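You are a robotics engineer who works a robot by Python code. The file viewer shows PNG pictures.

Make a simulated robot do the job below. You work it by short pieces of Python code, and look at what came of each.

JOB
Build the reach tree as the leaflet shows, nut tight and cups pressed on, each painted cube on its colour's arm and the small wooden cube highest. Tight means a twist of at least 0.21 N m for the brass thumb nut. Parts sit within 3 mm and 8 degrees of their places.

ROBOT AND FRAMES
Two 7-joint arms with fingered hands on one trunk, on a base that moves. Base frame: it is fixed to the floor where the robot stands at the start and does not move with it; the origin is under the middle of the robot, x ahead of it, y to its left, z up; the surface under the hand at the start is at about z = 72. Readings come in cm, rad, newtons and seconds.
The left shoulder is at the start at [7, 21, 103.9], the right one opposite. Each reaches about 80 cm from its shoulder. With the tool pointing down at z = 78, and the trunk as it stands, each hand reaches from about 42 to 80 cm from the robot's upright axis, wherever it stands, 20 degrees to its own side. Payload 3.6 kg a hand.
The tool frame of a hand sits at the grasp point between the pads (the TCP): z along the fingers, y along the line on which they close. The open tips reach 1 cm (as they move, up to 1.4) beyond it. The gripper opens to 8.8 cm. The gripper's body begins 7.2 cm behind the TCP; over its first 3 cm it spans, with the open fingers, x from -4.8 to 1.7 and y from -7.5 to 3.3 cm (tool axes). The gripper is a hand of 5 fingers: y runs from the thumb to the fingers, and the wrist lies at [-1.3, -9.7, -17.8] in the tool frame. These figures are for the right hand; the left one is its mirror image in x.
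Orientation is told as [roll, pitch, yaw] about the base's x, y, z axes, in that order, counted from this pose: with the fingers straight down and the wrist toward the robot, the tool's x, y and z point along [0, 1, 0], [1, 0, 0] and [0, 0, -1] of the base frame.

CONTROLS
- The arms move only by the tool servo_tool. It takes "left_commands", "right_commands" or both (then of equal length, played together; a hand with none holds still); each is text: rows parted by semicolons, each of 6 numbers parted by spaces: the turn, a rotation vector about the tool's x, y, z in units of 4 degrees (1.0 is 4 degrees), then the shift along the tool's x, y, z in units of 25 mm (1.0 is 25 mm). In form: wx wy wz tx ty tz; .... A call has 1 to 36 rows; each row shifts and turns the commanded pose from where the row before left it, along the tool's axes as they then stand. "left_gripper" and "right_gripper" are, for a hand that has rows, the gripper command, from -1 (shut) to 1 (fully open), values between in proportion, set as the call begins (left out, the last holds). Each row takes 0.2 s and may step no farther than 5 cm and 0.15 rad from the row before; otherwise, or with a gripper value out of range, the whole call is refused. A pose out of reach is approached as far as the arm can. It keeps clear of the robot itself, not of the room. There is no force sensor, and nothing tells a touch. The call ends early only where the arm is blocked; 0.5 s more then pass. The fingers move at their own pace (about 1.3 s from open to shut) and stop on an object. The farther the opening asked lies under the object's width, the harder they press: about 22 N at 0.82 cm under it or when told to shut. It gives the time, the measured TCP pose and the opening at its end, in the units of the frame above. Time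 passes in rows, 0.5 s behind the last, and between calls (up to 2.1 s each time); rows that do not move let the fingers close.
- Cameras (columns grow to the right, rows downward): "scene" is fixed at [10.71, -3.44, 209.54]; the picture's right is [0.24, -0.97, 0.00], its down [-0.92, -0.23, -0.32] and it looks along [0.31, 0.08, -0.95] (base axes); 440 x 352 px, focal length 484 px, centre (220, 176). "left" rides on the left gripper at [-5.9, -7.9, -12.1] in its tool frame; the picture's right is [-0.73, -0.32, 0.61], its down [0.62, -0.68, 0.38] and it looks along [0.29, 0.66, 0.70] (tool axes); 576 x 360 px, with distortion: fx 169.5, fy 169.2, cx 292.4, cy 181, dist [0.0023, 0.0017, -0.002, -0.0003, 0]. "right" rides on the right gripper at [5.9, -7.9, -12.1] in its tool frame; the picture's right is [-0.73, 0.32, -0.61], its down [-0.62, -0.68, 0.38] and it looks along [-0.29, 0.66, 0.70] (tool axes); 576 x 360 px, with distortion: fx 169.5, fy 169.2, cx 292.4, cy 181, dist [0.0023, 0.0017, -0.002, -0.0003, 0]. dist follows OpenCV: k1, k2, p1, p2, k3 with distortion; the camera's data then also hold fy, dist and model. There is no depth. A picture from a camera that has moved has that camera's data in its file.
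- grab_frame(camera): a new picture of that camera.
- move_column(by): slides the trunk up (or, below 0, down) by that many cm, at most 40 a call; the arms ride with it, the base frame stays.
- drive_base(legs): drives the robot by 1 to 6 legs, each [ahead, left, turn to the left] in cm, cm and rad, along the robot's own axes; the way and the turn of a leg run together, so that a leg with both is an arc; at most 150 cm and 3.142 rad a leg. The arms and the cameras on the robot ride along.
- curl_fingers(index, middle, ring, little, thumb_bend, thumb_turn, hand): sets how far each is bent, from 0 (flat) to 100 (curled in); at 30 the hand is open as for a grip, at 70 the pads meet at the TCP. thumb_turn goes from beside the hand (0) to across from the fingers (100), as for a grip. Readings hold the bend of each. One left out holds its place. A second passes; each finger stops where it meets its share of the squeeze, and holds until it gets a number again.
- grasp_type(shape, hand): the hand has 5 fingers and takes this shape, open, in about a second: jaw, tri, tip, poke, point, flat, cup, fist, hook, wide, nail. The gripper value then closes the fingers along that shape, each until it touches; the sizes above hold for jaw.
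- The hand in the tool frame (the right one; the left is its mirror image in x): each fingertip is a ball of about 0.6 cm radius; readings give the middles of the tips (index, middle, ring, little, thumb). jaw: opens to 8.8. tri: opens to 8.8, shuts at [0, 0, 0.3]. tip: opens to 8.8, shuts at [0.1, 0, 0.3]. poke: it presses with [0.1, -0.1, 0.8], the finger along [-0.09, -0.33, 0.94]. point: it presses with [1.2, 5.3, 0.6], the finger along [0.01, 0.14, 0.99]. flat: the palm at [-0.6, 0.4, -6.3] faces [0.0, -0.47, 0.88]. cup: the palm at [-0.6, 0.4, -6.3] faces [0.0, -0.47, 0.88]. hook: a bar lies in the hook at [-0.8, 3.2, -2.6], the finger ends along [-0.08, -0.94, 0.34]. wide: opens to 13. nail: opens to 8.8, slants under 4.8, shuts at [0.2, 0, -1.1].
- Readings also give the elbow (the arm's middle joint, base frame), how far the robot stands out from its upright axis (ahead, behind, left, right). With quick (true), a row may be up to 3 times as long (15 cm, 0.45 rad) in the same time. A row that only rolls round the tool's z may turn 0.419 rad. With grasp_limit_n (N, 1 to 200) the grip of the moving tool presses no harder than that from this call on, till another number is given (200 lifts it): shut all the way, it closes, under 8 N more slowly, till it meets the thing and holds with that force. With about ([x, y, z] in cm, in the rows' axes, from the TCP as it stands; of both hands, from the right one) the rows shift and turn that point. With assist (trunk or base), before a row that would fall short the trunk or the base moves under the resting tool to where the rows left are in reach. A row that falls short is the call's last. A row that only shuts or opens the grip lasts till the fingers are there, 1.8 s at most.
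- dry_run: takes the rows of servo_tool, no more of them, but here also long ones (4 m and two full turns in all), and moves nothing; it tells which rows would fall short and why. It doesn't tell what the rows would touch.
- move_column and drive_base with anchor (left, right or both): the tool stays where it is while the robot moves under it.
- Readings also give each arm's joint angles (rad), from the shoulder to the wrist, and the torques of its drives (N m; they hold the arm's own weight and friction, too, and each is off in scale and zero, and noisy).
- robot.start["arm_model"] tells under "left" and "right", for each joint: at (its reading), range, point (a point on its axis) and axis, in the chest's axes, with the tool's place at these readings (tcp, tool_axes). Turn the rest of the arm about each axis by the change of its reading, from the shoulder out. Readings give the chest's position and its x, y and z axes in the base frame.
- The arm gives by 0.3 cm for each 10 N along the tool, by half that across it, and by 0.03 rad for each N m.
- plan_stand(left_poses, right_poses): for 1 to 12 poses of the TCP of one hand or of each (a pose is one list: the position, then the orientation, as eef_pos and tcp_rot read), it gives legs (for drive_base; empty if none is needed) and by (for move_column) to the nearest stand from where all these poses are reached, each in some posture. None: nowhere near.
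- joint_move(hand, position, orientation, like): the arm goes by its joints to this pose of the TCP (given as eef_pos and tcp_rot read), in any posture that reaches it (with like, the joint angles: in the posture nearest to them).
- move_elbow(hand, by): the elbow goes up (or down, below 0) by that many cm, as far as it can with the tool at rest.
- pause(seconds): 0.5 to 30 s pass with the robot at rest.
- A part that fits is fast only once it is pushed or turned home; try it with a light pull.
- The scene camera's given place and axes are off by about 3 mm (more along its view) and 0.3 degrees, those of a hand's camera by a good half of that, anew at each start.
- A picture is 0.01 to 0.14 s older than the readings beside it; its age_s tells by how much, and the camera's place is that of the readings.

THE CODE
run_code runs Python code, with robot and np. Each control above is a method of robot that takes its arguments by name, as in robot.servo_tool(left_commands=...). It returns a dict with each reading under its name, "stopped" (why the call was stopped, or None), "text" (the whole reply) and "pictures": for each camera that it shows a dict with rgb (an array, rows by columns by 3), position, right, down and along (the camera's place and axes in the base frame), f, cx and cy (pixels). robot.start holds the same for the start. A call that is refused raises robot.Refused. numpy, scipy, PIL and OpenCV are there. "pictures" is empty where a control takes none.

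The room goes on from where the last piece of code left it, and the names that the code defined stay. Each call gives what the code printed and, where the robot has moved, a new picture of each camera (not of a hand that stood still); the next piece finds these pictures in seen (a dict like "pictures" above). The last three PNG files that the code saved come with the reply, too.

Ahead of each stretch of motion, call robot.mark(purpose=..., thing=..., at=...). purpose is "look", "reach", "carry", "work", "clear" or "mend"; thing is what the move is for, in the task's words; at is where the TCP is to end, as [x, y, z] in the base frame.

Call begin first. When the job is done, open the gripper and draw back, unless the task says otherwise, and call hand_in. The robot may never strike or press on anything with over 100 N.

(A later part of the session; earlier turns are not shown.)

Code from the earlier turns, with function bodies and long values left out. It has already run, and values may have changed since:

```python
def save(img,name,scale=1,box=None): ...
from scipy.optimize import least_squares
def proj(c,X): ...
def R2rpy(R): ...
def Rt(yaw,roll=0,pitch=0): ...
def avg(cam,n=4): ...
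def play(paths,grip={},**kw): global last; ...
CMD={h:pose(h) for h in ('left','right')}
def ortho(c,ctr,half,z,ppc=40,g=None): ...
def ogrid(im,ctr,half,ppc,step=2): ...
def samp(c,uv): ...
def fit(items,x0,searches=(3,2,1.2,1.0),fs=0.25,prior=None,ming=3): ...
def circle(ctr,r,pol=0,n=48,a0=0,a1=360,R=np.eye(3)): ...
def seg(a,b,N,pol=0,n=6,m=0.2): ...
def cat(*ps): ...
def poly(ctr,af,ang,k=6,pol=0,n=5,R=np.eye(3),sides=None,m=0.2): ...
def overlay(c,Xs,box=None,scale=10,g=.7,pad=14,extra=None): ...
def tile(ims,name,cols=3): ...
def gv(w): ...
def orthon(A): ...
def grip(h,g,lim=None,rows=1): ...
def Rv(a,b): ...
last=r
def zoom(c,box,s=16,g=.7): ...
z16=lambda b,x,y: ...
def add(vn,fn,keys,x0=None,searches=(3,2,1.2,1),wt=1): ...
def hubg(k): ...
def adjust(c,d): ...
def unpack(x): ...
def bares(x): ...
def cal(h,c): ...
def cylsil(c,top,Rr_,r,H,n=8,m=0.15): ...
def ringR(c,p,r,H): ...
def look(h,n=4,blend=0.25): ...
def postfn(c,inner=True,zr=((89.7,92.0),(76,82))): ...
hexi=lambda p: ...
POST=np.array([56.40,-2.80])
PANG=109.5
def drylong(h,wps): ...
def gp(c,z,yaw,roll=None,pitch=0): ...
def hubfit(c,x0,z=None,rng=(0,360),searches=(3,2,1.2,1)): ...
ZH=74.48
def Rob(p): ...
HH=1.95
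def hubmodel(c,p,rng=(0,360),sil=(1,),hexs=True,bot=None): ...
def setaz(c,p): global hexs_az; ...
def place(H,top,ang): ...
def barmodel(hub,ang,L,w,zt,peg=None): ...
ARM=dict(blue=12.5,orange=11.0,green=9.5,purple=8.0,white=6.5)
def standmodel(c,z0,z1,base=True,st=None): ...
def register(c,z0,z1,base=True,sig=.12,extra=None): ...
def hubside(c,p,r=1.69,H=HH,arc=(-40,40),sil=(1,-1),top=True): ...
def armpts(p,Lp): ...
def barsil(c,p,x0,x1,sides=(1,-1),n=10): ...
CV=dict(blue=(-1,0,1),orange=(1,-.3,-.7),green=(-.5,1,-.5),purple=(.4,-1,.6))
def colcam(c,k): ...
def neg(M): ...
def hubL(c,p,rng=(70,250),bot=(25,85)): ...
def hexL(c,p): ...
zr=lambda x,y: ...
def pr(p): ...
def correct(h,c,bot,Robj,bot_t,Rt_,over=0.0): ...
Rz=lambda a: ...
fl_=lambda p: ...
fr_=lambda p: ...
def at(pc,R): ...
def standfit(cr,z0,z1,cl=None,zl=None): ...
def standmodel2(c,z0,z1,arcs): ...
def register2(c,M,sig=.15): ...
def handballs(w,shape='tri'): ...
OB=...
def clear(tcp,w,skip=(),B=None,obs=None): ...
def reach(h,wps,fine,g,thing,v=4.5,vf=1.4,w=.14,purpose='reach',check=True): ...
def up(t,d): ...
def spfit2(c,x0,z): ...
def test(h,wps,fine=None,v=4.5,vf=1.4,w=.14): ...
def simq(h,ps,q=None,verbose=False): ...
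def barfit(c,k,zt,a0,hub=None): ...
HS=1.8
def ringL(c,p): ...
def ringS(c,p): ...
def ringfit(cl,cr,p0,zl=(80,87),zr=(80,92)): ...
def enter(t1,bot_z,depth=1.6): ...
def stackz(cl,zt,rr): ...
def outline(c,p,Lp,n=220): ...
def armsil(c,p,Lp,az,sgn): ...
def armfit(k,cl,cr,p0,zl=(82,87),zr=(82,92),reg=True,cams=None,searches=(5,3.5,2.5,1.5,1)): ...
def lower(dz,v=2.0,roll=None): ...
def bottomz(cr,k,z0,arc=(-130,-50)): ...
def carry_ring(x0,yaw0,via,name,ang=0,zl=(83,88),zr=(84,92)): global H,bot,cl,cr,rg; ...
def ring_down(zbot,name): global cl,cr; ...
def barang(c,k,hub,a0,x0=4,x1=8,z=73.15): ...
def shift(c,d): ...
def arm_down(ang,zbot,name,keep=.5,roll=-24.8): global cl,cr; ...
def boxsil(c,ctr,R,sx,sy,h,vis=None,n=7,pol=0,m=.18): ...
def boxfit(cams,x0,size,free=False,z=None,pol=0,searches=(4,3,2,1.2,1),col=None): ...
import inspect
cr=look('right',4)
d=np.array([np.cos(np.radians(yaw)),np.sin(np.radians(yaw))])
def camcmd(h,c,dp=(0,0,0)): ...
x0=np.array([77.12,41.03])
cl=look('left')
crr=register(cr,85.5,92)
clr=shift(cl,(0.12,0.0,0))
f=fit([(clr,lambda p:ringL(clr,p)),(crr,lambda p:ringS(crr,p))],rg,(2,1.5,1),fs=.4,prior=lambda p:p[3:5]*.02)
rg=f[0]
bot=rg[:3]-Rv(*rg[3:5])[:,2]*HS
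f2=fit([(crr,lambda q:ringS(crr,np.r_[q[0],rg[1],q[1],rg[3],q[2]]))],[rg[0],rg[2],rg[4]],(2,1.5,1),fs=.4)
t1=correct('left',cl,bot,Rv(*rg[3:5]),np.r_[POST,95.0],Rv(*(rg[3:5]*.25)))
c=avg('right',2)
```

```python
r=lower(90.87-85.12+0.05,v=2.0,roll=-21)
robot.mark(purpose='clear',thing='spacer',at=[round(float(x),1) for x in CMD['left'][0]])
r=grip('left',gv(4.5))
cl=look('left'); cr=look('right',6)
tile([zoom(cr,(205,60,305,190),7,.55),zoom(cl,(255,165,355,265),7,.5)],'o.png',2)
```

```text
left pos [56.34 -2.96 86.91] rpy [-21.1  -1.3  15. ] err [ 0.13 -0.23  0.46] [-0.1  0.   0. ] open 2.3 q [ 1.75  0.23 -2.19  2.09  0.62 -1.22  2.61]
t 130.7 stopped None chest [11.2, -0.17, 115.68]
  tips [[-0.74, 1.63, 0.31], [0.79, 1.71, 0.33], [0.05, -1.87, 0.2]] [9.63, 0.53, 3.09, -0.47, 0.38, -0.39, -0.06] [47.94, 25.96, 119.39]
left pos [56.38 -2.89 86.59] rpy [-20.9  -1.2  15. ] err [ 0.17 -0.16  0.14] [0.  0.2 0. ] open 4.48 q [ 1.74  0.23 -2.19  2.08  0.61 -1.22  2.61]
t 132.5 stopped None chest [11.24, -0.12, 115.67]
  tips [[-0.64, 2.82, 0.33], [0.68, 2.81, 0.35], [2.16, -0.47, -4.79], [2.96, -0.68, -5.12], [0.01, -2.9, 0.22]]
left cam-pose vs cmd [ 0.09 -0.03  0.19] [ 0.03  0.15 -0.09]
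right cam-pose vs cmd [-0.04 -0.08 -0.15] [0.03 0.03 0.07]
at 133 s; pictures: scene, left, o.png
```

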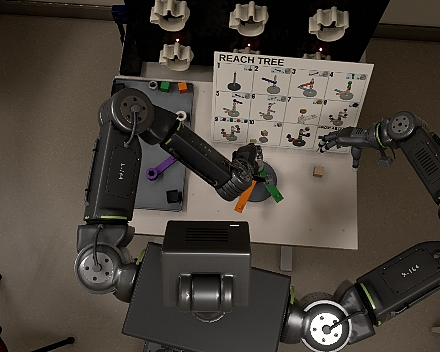

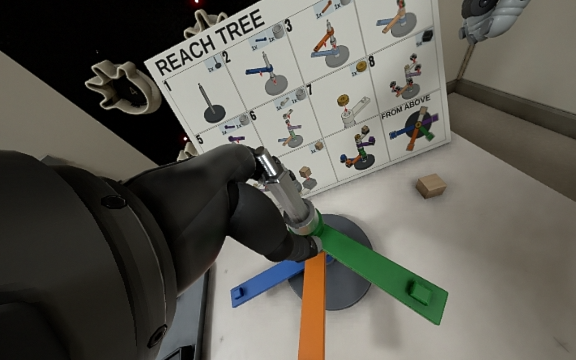

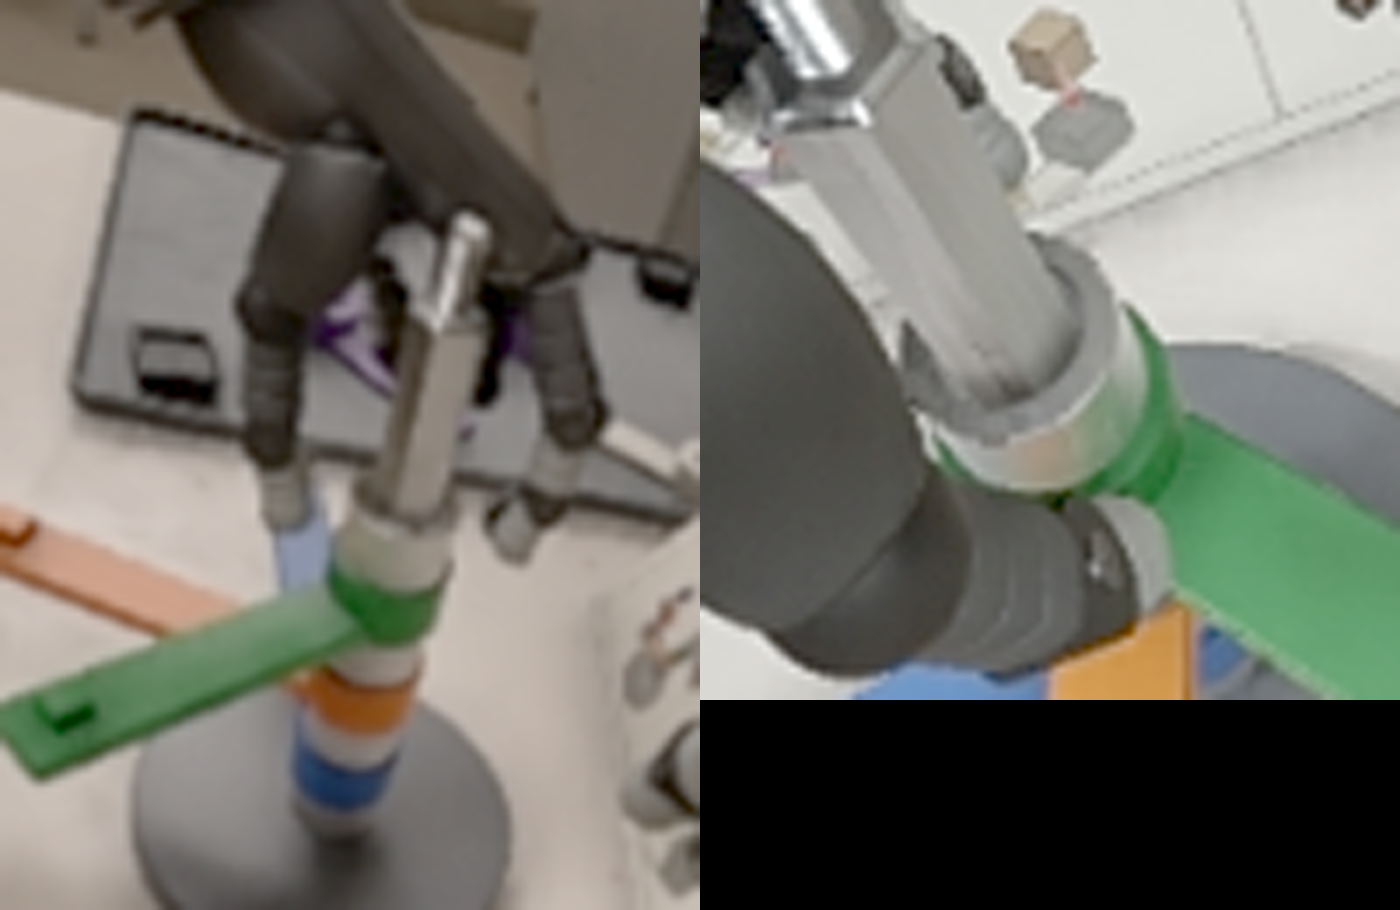

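```python
OB.pop('far2',None)
hx=np.array([50.8,27.2])
for yaw in (-10,0,10,20):
    for w in (4.3,3.2):
        t=gp(hx,73.62,yaw,-23); print(yaw,w,clear(t,w,('purple',)))
p,R=CMD['left']
t=gp(hx,73.62,2,-23)
A=[(p+R@np.array([0,0,-2.5])+[0,0,1],R),(p+[-1,8,3],Rt(12,-23)),(np.array([52,20,86.]),Rt(5,-23)),up(t,6)]
ps=test('left',A,[up(t,2.2)])
print(simq('left',ps,verbose=True))
```

```text
-10 4.3 (0.26, 'purplebar', 11)
-10 3.2 (0.05, 'purplebar', 11)
0 4.3 (0.29, 'purplebar', 6)
0 3.2 (0.29, 'purplebar', 6)
10 4.3 (0.42, 'purplebar', 6)
10 3.2 (0.3, 'purplebar', 6)
20 4.3 (0.66, 'purplebar', 6)
20 3.2 (0.39, 'purplebar', 6)
12 every row is in reach
q [ 1.47  1.33 -2.37  2.05 -0.14 -0.36  2.14] e 0.0 elbow [ 26.92  50.15 112.82] maxstep 0.26 min|q6| 0.36 min elbow z 113
[ 1.47  1.33 -2.37  2.05 -0.14 -0.36  2.14]
at 133 s; pictures: scene
```

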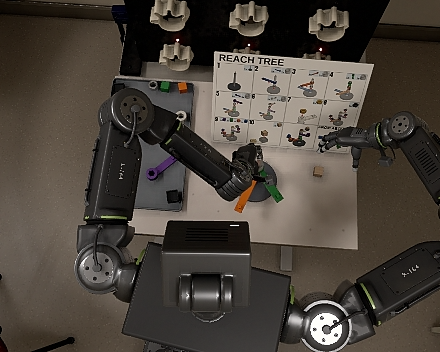

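```python
r=reach('left',A,[up(t,2.2)],None,'purple arm')
if r:
    cl=look('left'); k=camcmd('left',cl,(0,0,.1)); f=hubfit(k,(*hx,-35.4)); print(f[:3]); print(barang(k,'purple',f[0][:2],-35.4))
    im=ortho(k,(53,26),7,74.48,55,.6); tile([ogrid(im,(53,26),7,55,1)],'o.png',1)
```

```text
12 rows: every row is in reach
left pos [50.94 27.31 76.38] rpy [-23.3   0.1   2.2] err [ 0.09 -0.01  0.28] [-0.3  0.1  0.2] open 4.48 q [ 1.33  1.37 -2.17  2.08  0.02 -0.37  1.95]
t 136.1 stopped None chest [11.04, 0.02, 115.2]
  elbow [25.62, 50.54, 111.57] tips [[-0.64, 2.82, 0.33], [0.68, 2.81, 0.35], [0.01, -2.9, 0.22]]
left cam-pose vs cmd [0.24 0.08 0.15] [-0.29  0.16  0.17]
(array([ 50.59,  27.15, -35.82,   1.72]), 0.18317306053867688, 60)
-34.956470959105225
at 136 s; pictures: scene, left, o.png
```

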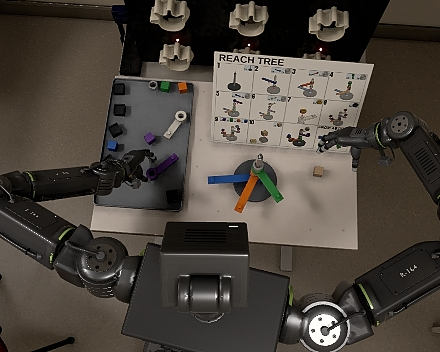

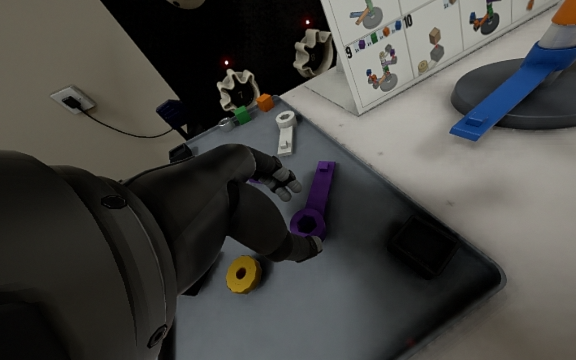

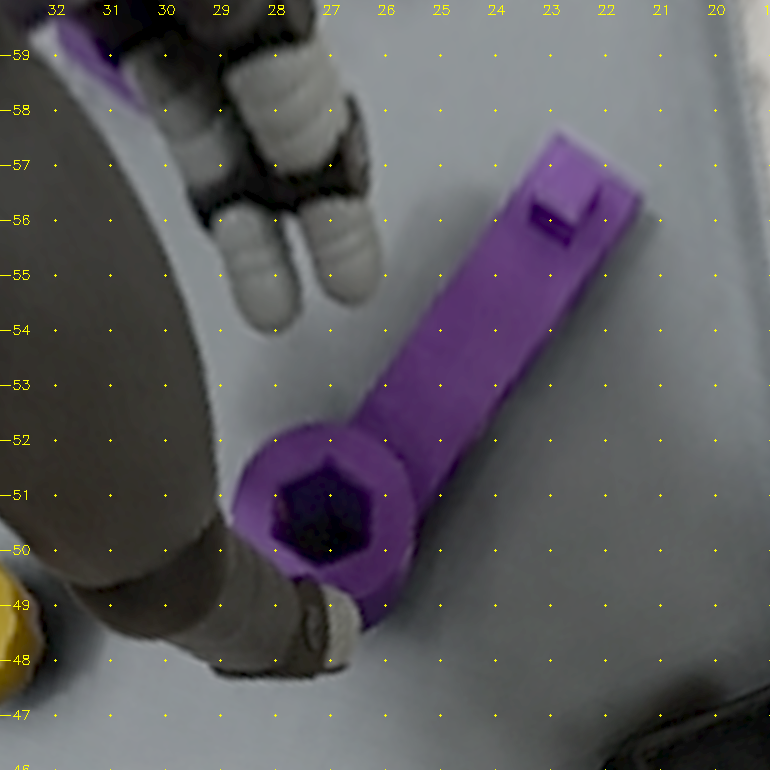

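```python
CN=k
hx=f[0][:2].copy(); t=gp(hx,73.53,2,-23)
robot.mark(purpose='reach',thing='purple arm',at=[round(float(x),1) for x in t[0]])
r=play({'left':[up(t,1.4),up(t,.5),t]})
r=grip('left',-1,16)
c2=look('left'); k2=camcmd('left',c2,(0,0,.1)); f=hubfit(k2,(*hx,-35.2)); print(f[:3]); a=barang(k2,'purple',f[0][:2],-35.2); print(a)
H=(k2['tcp'][1].T@(np.r_[f[0][:2],ZH]-k2['tcp'][0]),k2['tcp'][1].T@Rz(a)); print(H[0])
tile([zoom(c2,(255,145,375,275),7,.6)],'o.png',1)
ang=PANG+180-360
W=[up(CMD['left'],4),place(H,(54,22,90),-45),place(H,(56.5,9,99),-60),place(H,(56.4,-0.5,99),-69),place(H,(*POST,97.4),ang)]
ps=test('left',W,v=4); simq('left',ps,verbose=True)
```

```text
left pos [50.84 27.15 73.98] rpy [-23.3   0.1   2.2] err [ 0.21 -0.12  0.17] [-0.3  0.1  0.2] open 4.48 q [ 1.16  1.31 -2.08  2.   -0.17 -0.36  2.13]
t 137.3 stopped None chest [11.15, -0.03, 115.97]
left pos [50.82 27.13 74.  ] rpy [-23.3   0.1   2.2] err [ 0.19 -0.14  0.19] [-0.3  0.1  0.2] open 2.83 q [ 1.16  1.31 -2.08  2.   -0.17 -0.36  2.13]
t 138.6 stopped None chest [11.14, -0.03, 115.97]
  tips [[-0.67, 1.82, 0.28], [0.73, 1.93, 0.2], [2.09, -0.57, -4.83], [3.12, -0.69, -5.32], [0.06, -2.09, 0.21]]
left cam-pose vs cmd [ 0.13 -0.14  0.04] [-0.38  0.22  0.17]
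(array([ 50.67,  27.07, -36.76,   1.62]), 0.12983988399023705, 58)
-34.45946918263483
[-0.4   0.03 -0.45]
13 every row is in reach
q [ 1.94  0.55 -2.12  2.01  1.31 -0.44  1.2 ] e 0.0 elbow [ 44.06  34.72 124.62] maxstep 0.29 min|q6| 0.36 min elbow z 112
at 139 s; pictures: scene, left, o.png
```

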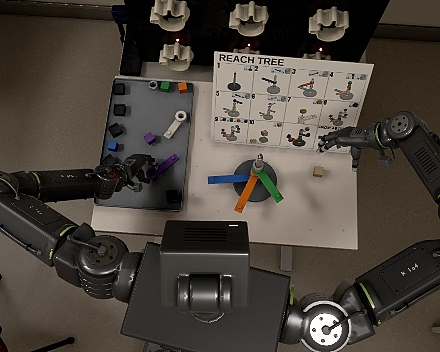

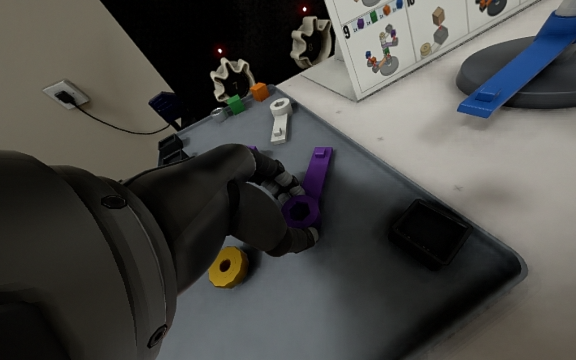

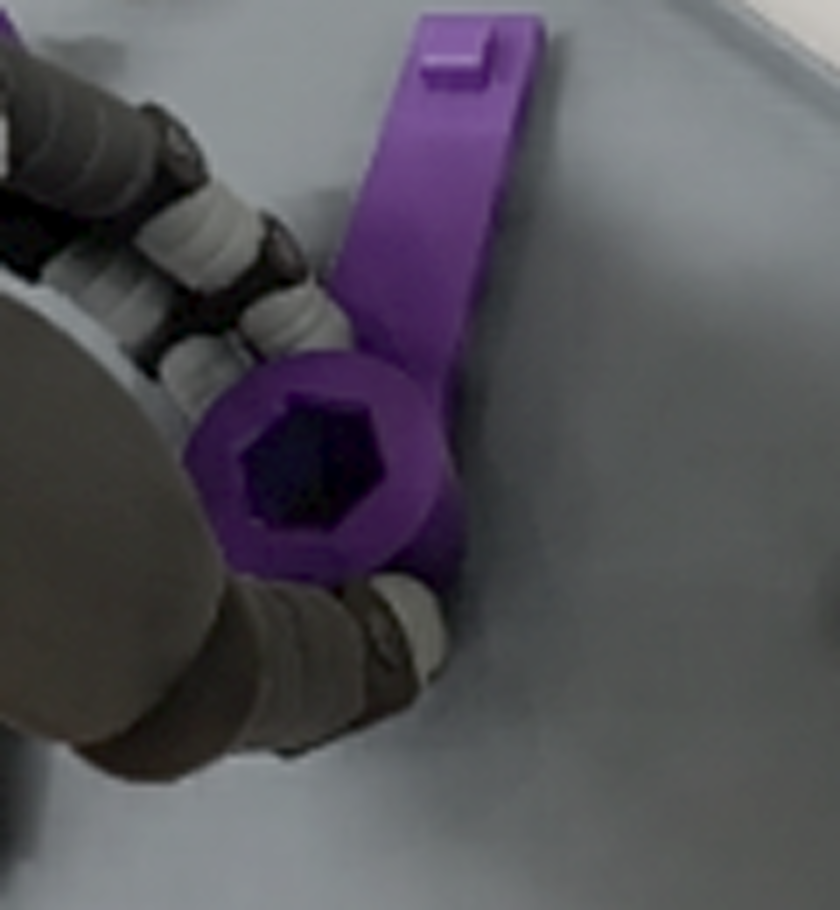

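```python
r=reach('left',W,None,None,'purple arm',v=4,purpose='carry')
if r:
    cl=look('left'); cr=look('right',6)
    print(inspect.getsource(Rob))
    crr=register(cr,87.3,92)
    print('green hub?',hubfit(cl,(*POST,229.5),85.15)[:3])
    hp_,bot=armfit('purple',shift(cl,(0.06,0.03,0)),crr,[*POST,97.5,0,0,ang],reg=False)
```

```text
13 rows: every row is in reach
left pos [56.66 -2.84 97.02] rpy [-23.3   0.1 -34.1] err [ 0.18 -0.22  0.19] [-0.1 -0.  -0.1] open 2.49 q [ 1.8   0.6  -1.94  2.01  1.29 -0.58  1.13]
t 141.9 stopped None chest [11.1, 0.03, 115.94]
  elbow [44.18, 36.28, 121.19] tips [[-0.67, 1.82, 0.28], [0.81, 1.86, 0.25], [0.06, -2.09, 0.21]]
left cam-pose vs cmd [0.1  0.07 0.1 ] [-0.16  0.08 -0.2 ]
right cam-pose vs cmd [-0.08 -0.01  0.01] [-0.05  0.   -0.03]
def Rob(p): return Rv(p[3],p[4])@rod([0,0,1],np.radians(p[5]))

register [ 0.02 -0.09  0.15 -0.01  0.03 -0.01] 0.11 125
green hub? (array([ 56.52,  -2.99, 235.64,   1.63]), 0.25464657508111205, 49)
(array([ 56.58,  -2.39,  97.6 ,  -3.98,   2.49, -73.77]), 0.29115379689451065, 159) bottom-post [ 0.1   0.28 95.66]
at 142 s; pictures: scene, left, o.png
```

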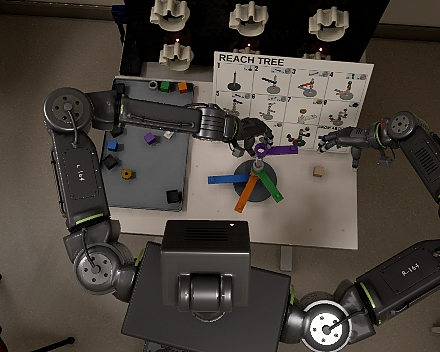

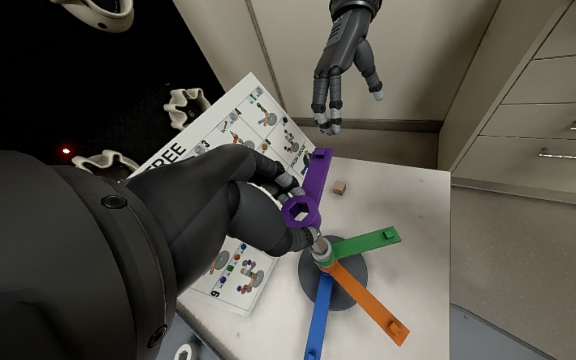

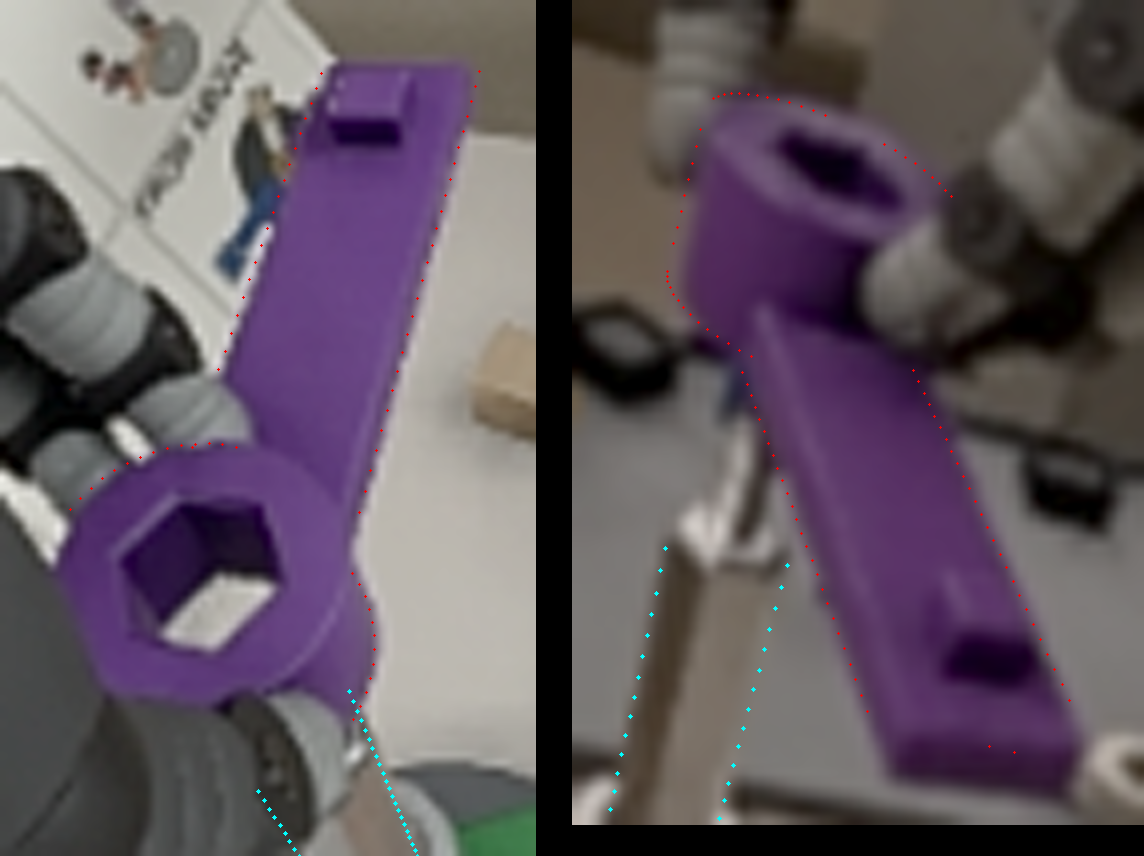

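```python
tile([zoom(cl,(270,135,345,280),7,.6),zoom(cr,(235,45,320,135),10,.55)],'o.png',2)
```

```text
at 142 s; pictures: o.png
```

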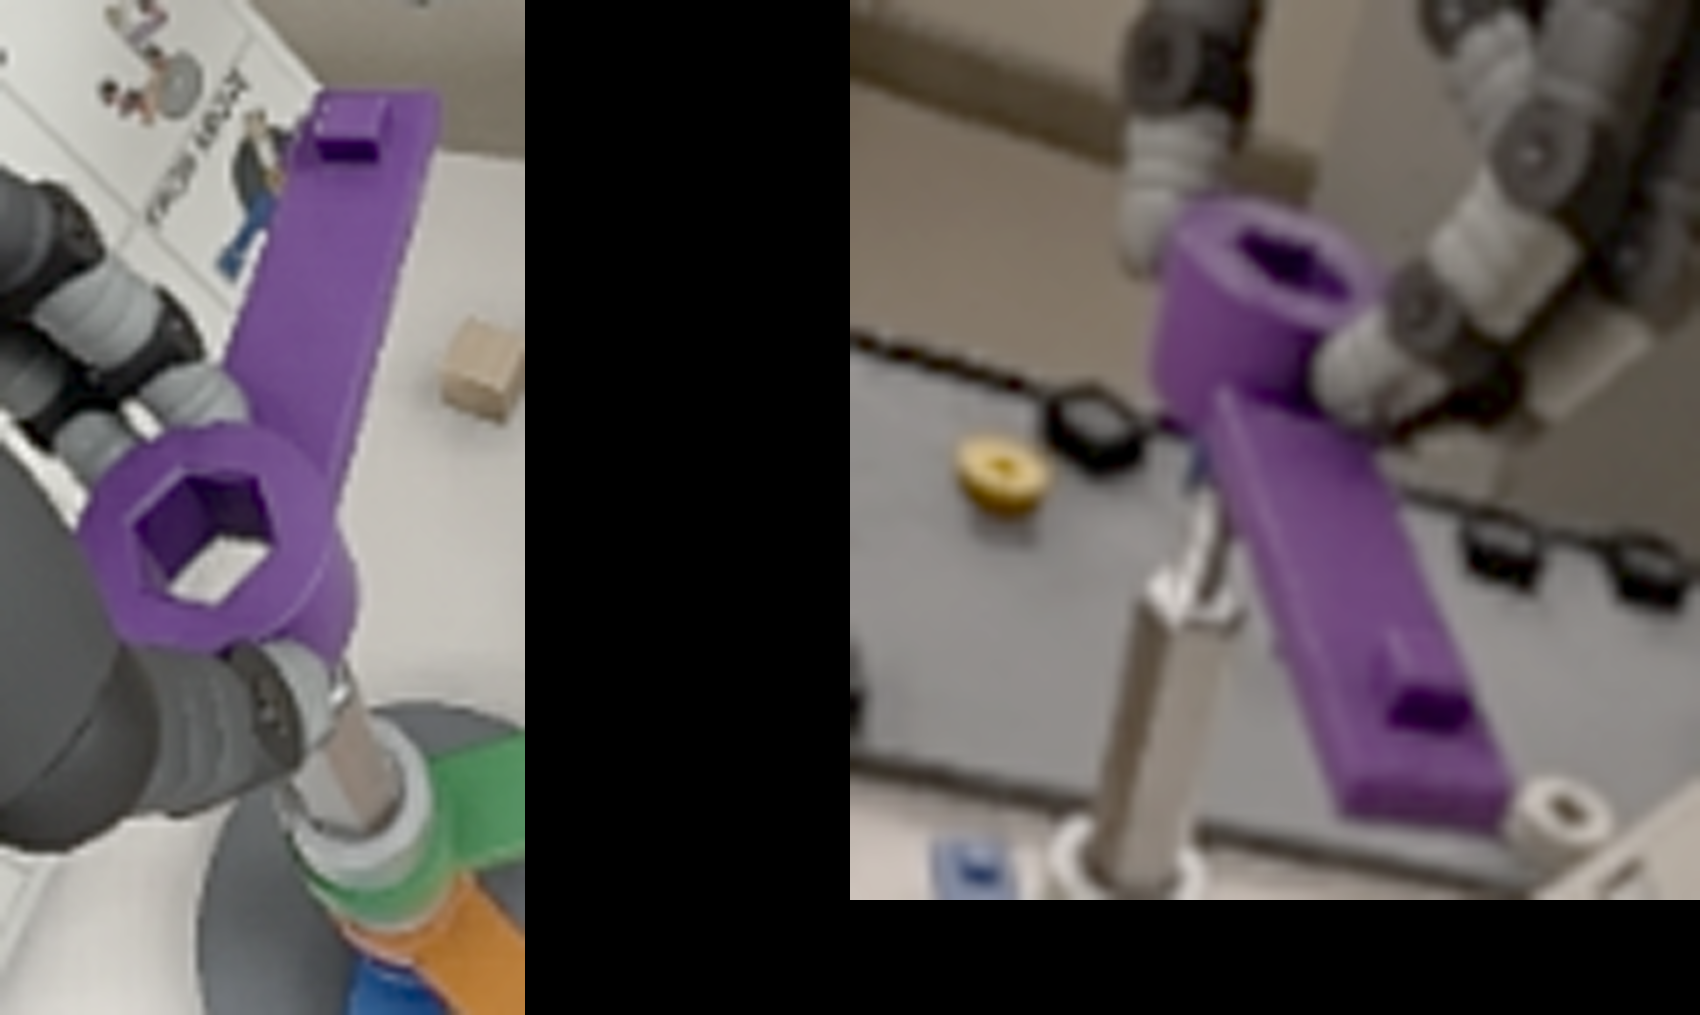

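```python
def Z(box,s,X,Y): return np.array([box[0]+X/s-.5,box[1]+Y/s-.5])
clr=shift(cl,(0.06,0.03,0)); Lq=9.4
obsv=[(clr,(Lq,1.05,-1.4),Z((270,135),7,314,91)),(clr,(Lq,-1.05,-1.4),Z((270,135),7,436,92)),(clr,(0,0,0),Z((270,135),7,203,533)),
 (crr,(Lq,-1.05,-2),Z((235,45),10,488,818)),(crr,(Lq,1.05,-2),Z((235,45),10,655,838)),(crr,(0,0,0),Z((235,45),10,438,268))]
rs=least_squares(lambda p:np.concatenate([proj(c,p[:3]+Rob(p)@np.array(X))[0]-u for c,X,u in obsv]),hp_); print(rs.x,rs.fun.round(1))
def armfit2(k,clr,crr,p,searches=(2,1.5,1)):
    Lp=ARM[k]; its=[]
    for c in (clr,crr):
        R,t,d,az=outline(c,p,Lp); sgn=[-HH if d[1]>1.06 else -1.4,-HH if d[1]<-1.06 else -1.4,-HH if d[0]>Lp+1.4 else -1.4]
        kc=colcam(c,k) if k in CV else c
        M=armsil(c,p,Lp,az,sgn); uv=proj(c,M[0]); nn=proj(c,M[0]+.01*M[2])-uv; nn/=np.linalg.norm(nn,axis=1)[:,None]
        vin=samp(kc,uv-2*nn)[:,0]; vout=samp(kc,uv+2*nn)[:,0]; lvl=np.percentile(vin,70); keep=(vin>0.4*lvl)&(vout<0.6*lvl)
        its.append((kc,(lambda c,az,sgn,keep:lambda q:tuple(a[keep] for a in armsil(c,q,Lp,az,sgn)))(c,az,sgn,keep)))
        its.append((c,lambda q:poly(q[:3],1.67,0,pol=1,R=Rob(q))))
    f=fit(its,p,searches,fs=.5); p=f[0]; bot=p[:3]-Rob(p)[:,2]*HH; print(f[:3],'bottom-post',bot-np.r_[POST,0]); ims=[]
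    for i,c in enumerate((clr,crr)):
        Xs=np.vstack([its[2*i][1](p)[0],its[2*i+1][1](p)[0],poly(bot,1.67,0,R=Rob(p))[0]]); uv=proj(c,np.vstack([Xs,[*POST,88]])); sc=max(3,min(12,int(1000/max(np.ptp(uv,axis=0).clip(1,190)+16))))
        ims.append(overlay(c,Xs,scale=sc,box=(int(uv[:,0].min()-8),int(uv[:,1].min()-8),int(uv[:,0].max()+8),int(uv[:,1].max()+8)),extra=np.vstack([standmodel(c,87,92.3,False)[0],circle((*POST,86.9),1.41)[0]])))
    tile(ims,'o.png',2); return p,bot
hp_,bot=armfit2('purple',clr,crr,rs.x)
print(spfit2(clr,POST,86.92)[:3])
```

```text
[ 56.48  -2.59  97.59   0.63  -1.48 -71.76] [-0.3 -0.8 -0.5 -0.5 -0.6  0.4 -0.3  0.9 -0.8  0.1 -0.6 -0.4]
(array([ 56.35,  -2.52,  97.62,  -1.05,  -5.03, -73.08]), 0.2824534093464425, 214) bottom-post [ 0.13  0.24 95.68]
(array([56.28, -2.83]), 0.23682807217672802, 76)
at 142 s; pictures: o.png
```

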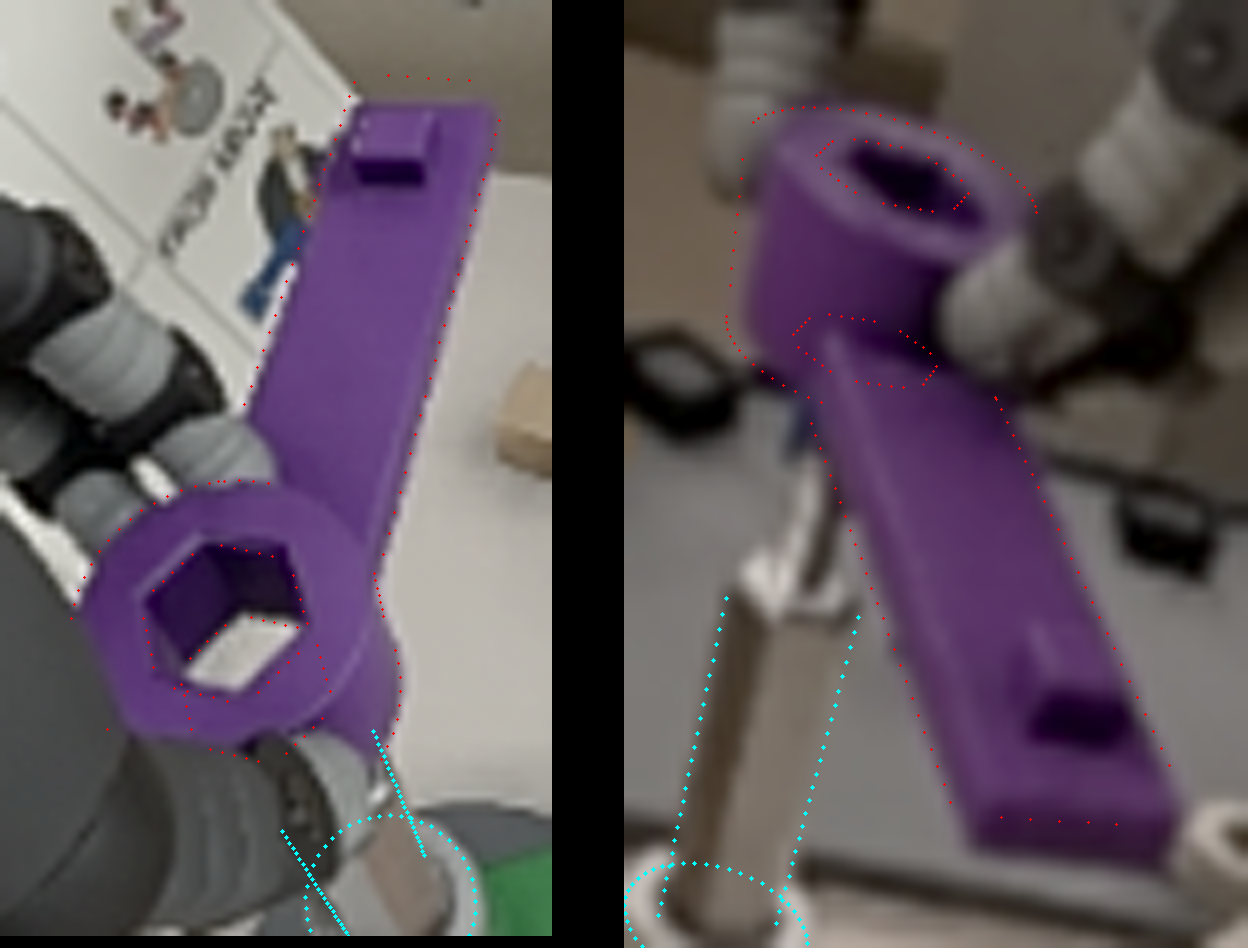

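```python
def armL(q):
    R=Rob(q); t=np.array(q[:3]); ax=R[:,2]; r_,hw,L_=q[6:9]
    d=R.T@(clr['position']-t); az=np.degrees(np.arctan2(d[1],d[0])); az=round(az/5)*5
    return cat(poly(t,1.67,0,pol=1,R=R,sides=[0,1,5],m=.15),poly(t,1.67,0,pol=-1,R=R,sides=[3,4],m=.25),poly(t-ax*HH,1.67,0,pol=-1,R=R,sides=[0,1],m=.3),
       circle(t,r_,1,14,10,95,R),circle(t-ax*HH,r_,1,10,-95,-45,R),
       seg(t+R@[3.2,hw,-1.4],t+R@[L_-.3,hw,-1.4],R[:,1],1,16,0),seg(t+R@[2.4,-hw,-HH],t+R@[L_-2,-hw,-HH],-R[:,1],1,16,0),seg(t+R@[L_,.9,-1.4],t+R@[L_,-.9,-1.4],R[:,0],1,5))
def armR(q):
    R=Rob(q); t=np.array(q[:3]); ax=R[:,2]; r_,hw,L_=q[6:9]
    d=R.T@(crr['position']-t); az=np.degrees(np.arctan2(d[1],d[0])); a=np.radians(az-90); s=R@[np.cos(a),np.sin(a),0]
    return cat(poly(t,1.67,0,pol=1,R=R,m=.3,n=3),seg(t+r_*s-ax*.6,t+r_*s-ax*1.9,s,1,8,0),
       seg(t+R@[3.2,hw,-1.4],t+R@[L_-.3,hw,-1.4],R[:,1],1,16,0),seg(t+R@[4,-hw,-HH],t+R@[L_-.2,-hw,-HH],-R[:,1],1,16,0),seg(t+R@[L_,.5,-HH],t+R@[L_,-.9,-HH],R[:,0],1,7))
q0=np.r_[rs.x,1.68,1.03,9.4]
f=fit([(clr,armL),(crr,armR)],q0,(1.8,1.5,1.2,1),fs=.4,prior=lambda q:(q[6:]-[1.68,1.03,9.4])*[8,8,8]); q=f[0]; print(f[:3]); bot=q[:3]-Rob(q)[:,2]*HH; print(bot-np.r_[POST,0])
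tile([overlay(clr,armL(q)[0],scale=9,box=(275,140,340,270),extra=circle((*POST,86.9),1.41)[0]),overlay(crr,armR(q)[0],scale=13,box=(250,55,310,135),extra=standmodel(crr,87,92.3,False)[0])],'o.png',2)
```

```text
(array([ 56.46,  -2.63,  97.64,   0.79,  -0.23, -70.4 ,   1.65,   1.14,   9.36]), 0.2078829439749812, 135)
[ 0.07  0.19 95.69]
at 142 s; pictures: o.png
```

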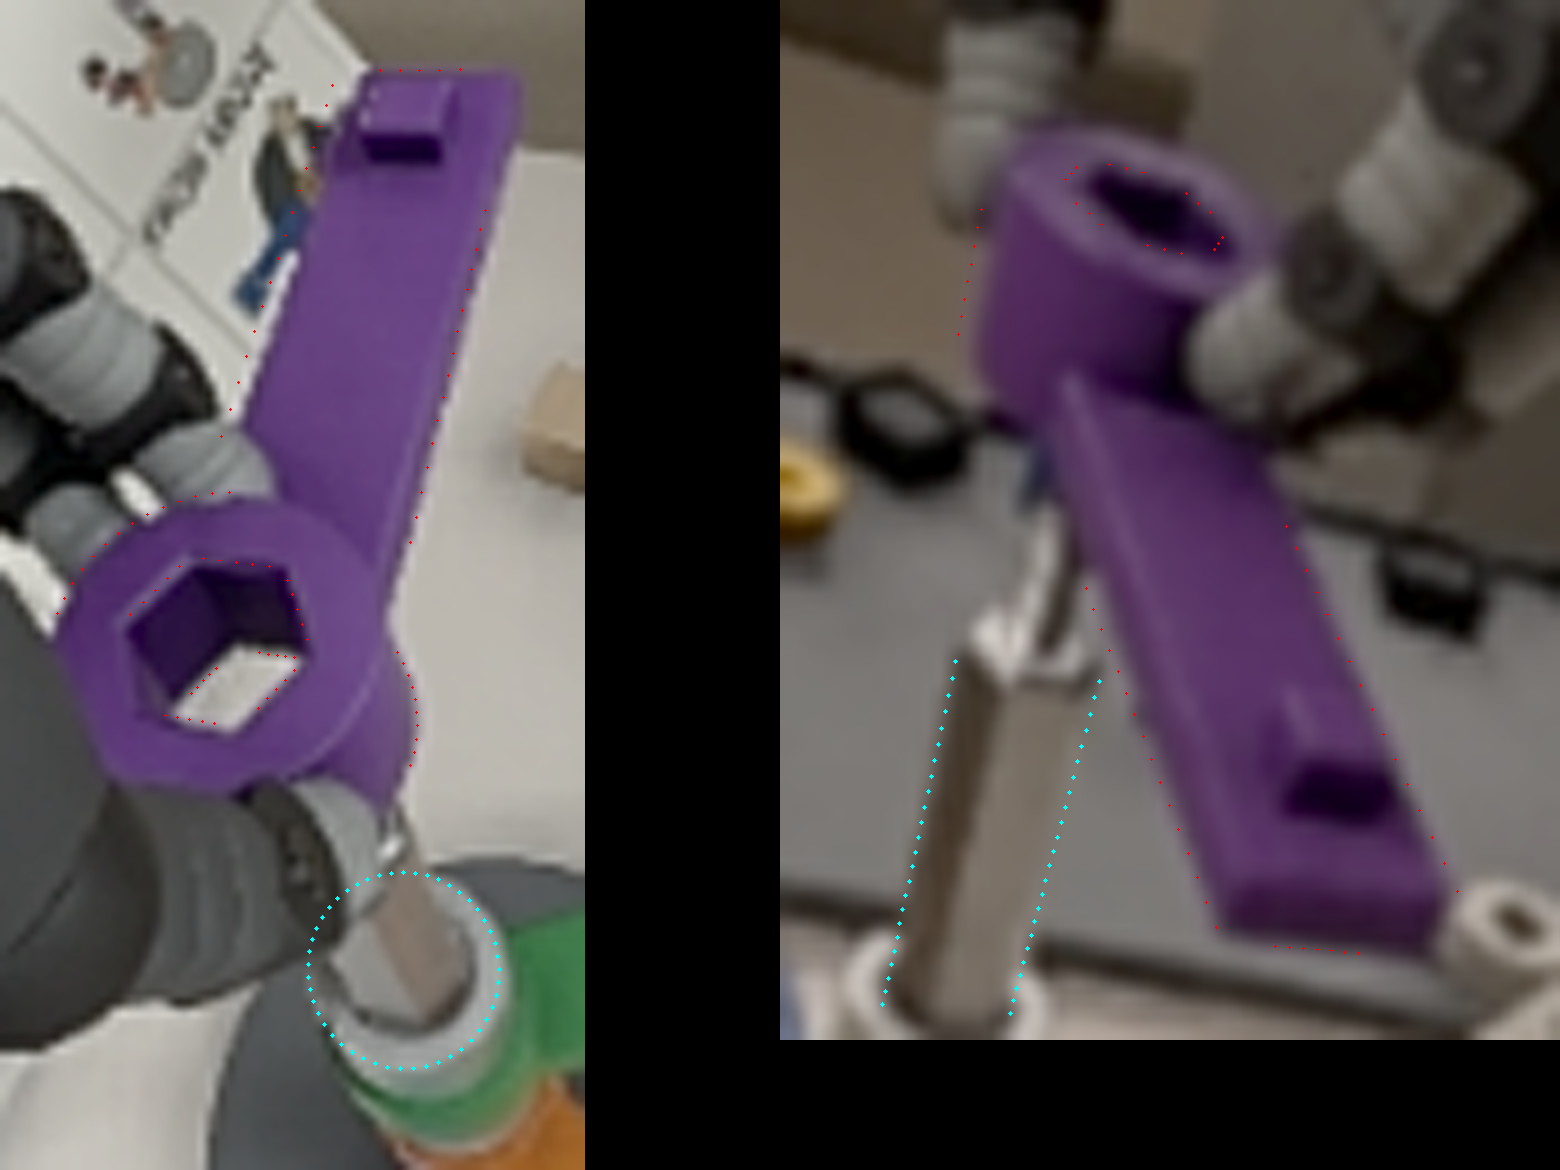

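```python
clr=shift(cl,(0.16,0.05,0)); print(spfit2(clr,POST,86.92)[:3])
q0=np.r_[rs.x+[.08,0,0,0,0,0],1.66,1.02,9.38]
f=fit([(clr,armL),(crr,armR)],q0,(1.3,1.2,1),fs=.4,prior=lambda q:(q[6:]-[1.66,1.02,9.38])*[20,60,20]); q=f[0]; print(f[:3]); bot=q[:3]-Rob(q)[:,2]*HH; print(bot-np.r_[POST,0])
tile([overlay(clr,armL(q)[0],scale=9,box=(275,140,340,270),extra=circle((*POST,86.9),1.41)[0]),overlay(crr,armR(q)[0],scale=13,box=(250,55,310,135),extra=standmodel(crr,87,92.3,False)[0])],'o.png',2)
```

```text
(array([56.38, -2.81]), 0.23686379202346647, 76)
(array([ 56.57,  -2.61,  97.61,   0.46,  -0.22, -71.44,   1.64,   1.11,   9.37]), 0.24741995201101774, 155)
[ 0.18  0.2  95.66]
at 142 s; pictures: o.png
```

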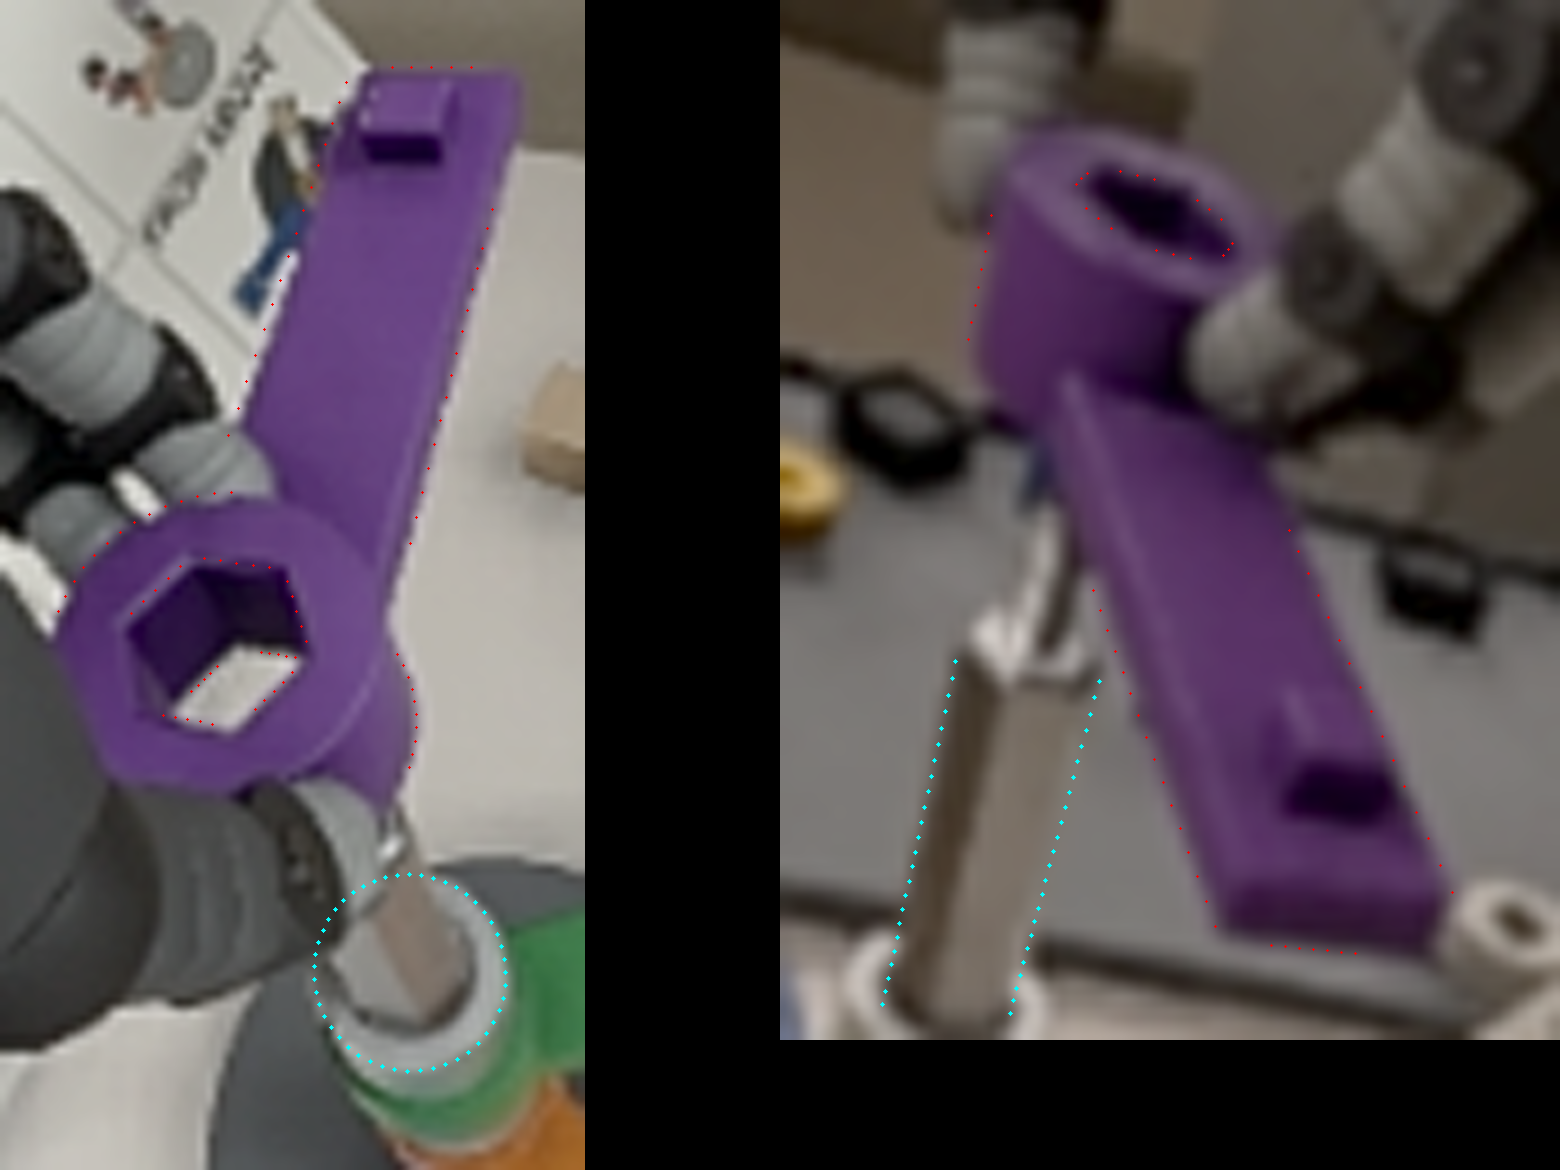

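```python
hp_=q[:6]
robot.mark(purpose='carry',thing='purple arm',at=[56.3,-2.8,88.3])
arm_down(-70.5,86.98,'purple arm',keep=.5,roll=-23.2)
```

```text
left pos [56.55 -2.99 92.21] rpy [-23.5   0.2 -33.1] err [ 0.25 -0.17  0.18] [-0.   0.1 -0.1] open 2.41 q [ 1.68  0.59 -1.95  1.99  1.09 -0.56  1.24]
t 144.2 stopped None chest [11.11, -0.01, 115.89]
  tips [[-0.7, 1.83, 0.35], [0.76, 1.82, 0.23], [0.07, -2.09, 0.29]] [12.3, 1.09, 6.64, -1.85, -0.58, 0.32, 0.01]
entered True 0.1784590062038376
left pos [56.4  -2.98 88.54] rpy [-23.4  -0.1 -33.1] err [ 0.1  -0.16  0.45] [-0.3 -0.1 -0. ] open 2.41 q [ 1.6   0.57 -1.98  1.95  0.97 -0.52  1.28]
t 145.4 stopped None chest [11.08, -0.09, 115.79]
  tips [[-0.7, 1.83, 0.35], [0.76, 1.82, 0.23], [-0.03, -2.11, 0.28]] [9.61, 1.16, 4.08, -1.54, -0.29, -0.38, -0.15] [44.87, 35.44, 115.14]
left pos [56.6  -2.98 88.24] rpy [-23.4   0.  -33.1] err [ 0.3  -0.16  0.15] [-0.2  0.  -0.1] open 4.51 q [ 1.59  0.57 -1.98  1.95  0.97 -0.53  1.28]
t 147.5 stopped None chest [11.08, -0.05, 115.65]
  tips [[-0.68, 2.87, 0.36], [0.73, 2.78, 0.34], [2.12, -0.51, -4.67], [3.21, -0.69, -5.25], [0.06, -2.88, 0.18]]
left cam-pose vs cmd [0.16 0.07 0.11] [-0.08  0.14 -0.06]
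right cam-pose vs cmd [-0.07 -0.03 -0.  ] [-0.03  0.   -0.03]
at 148 s; pictures: scene, left, o.png
```

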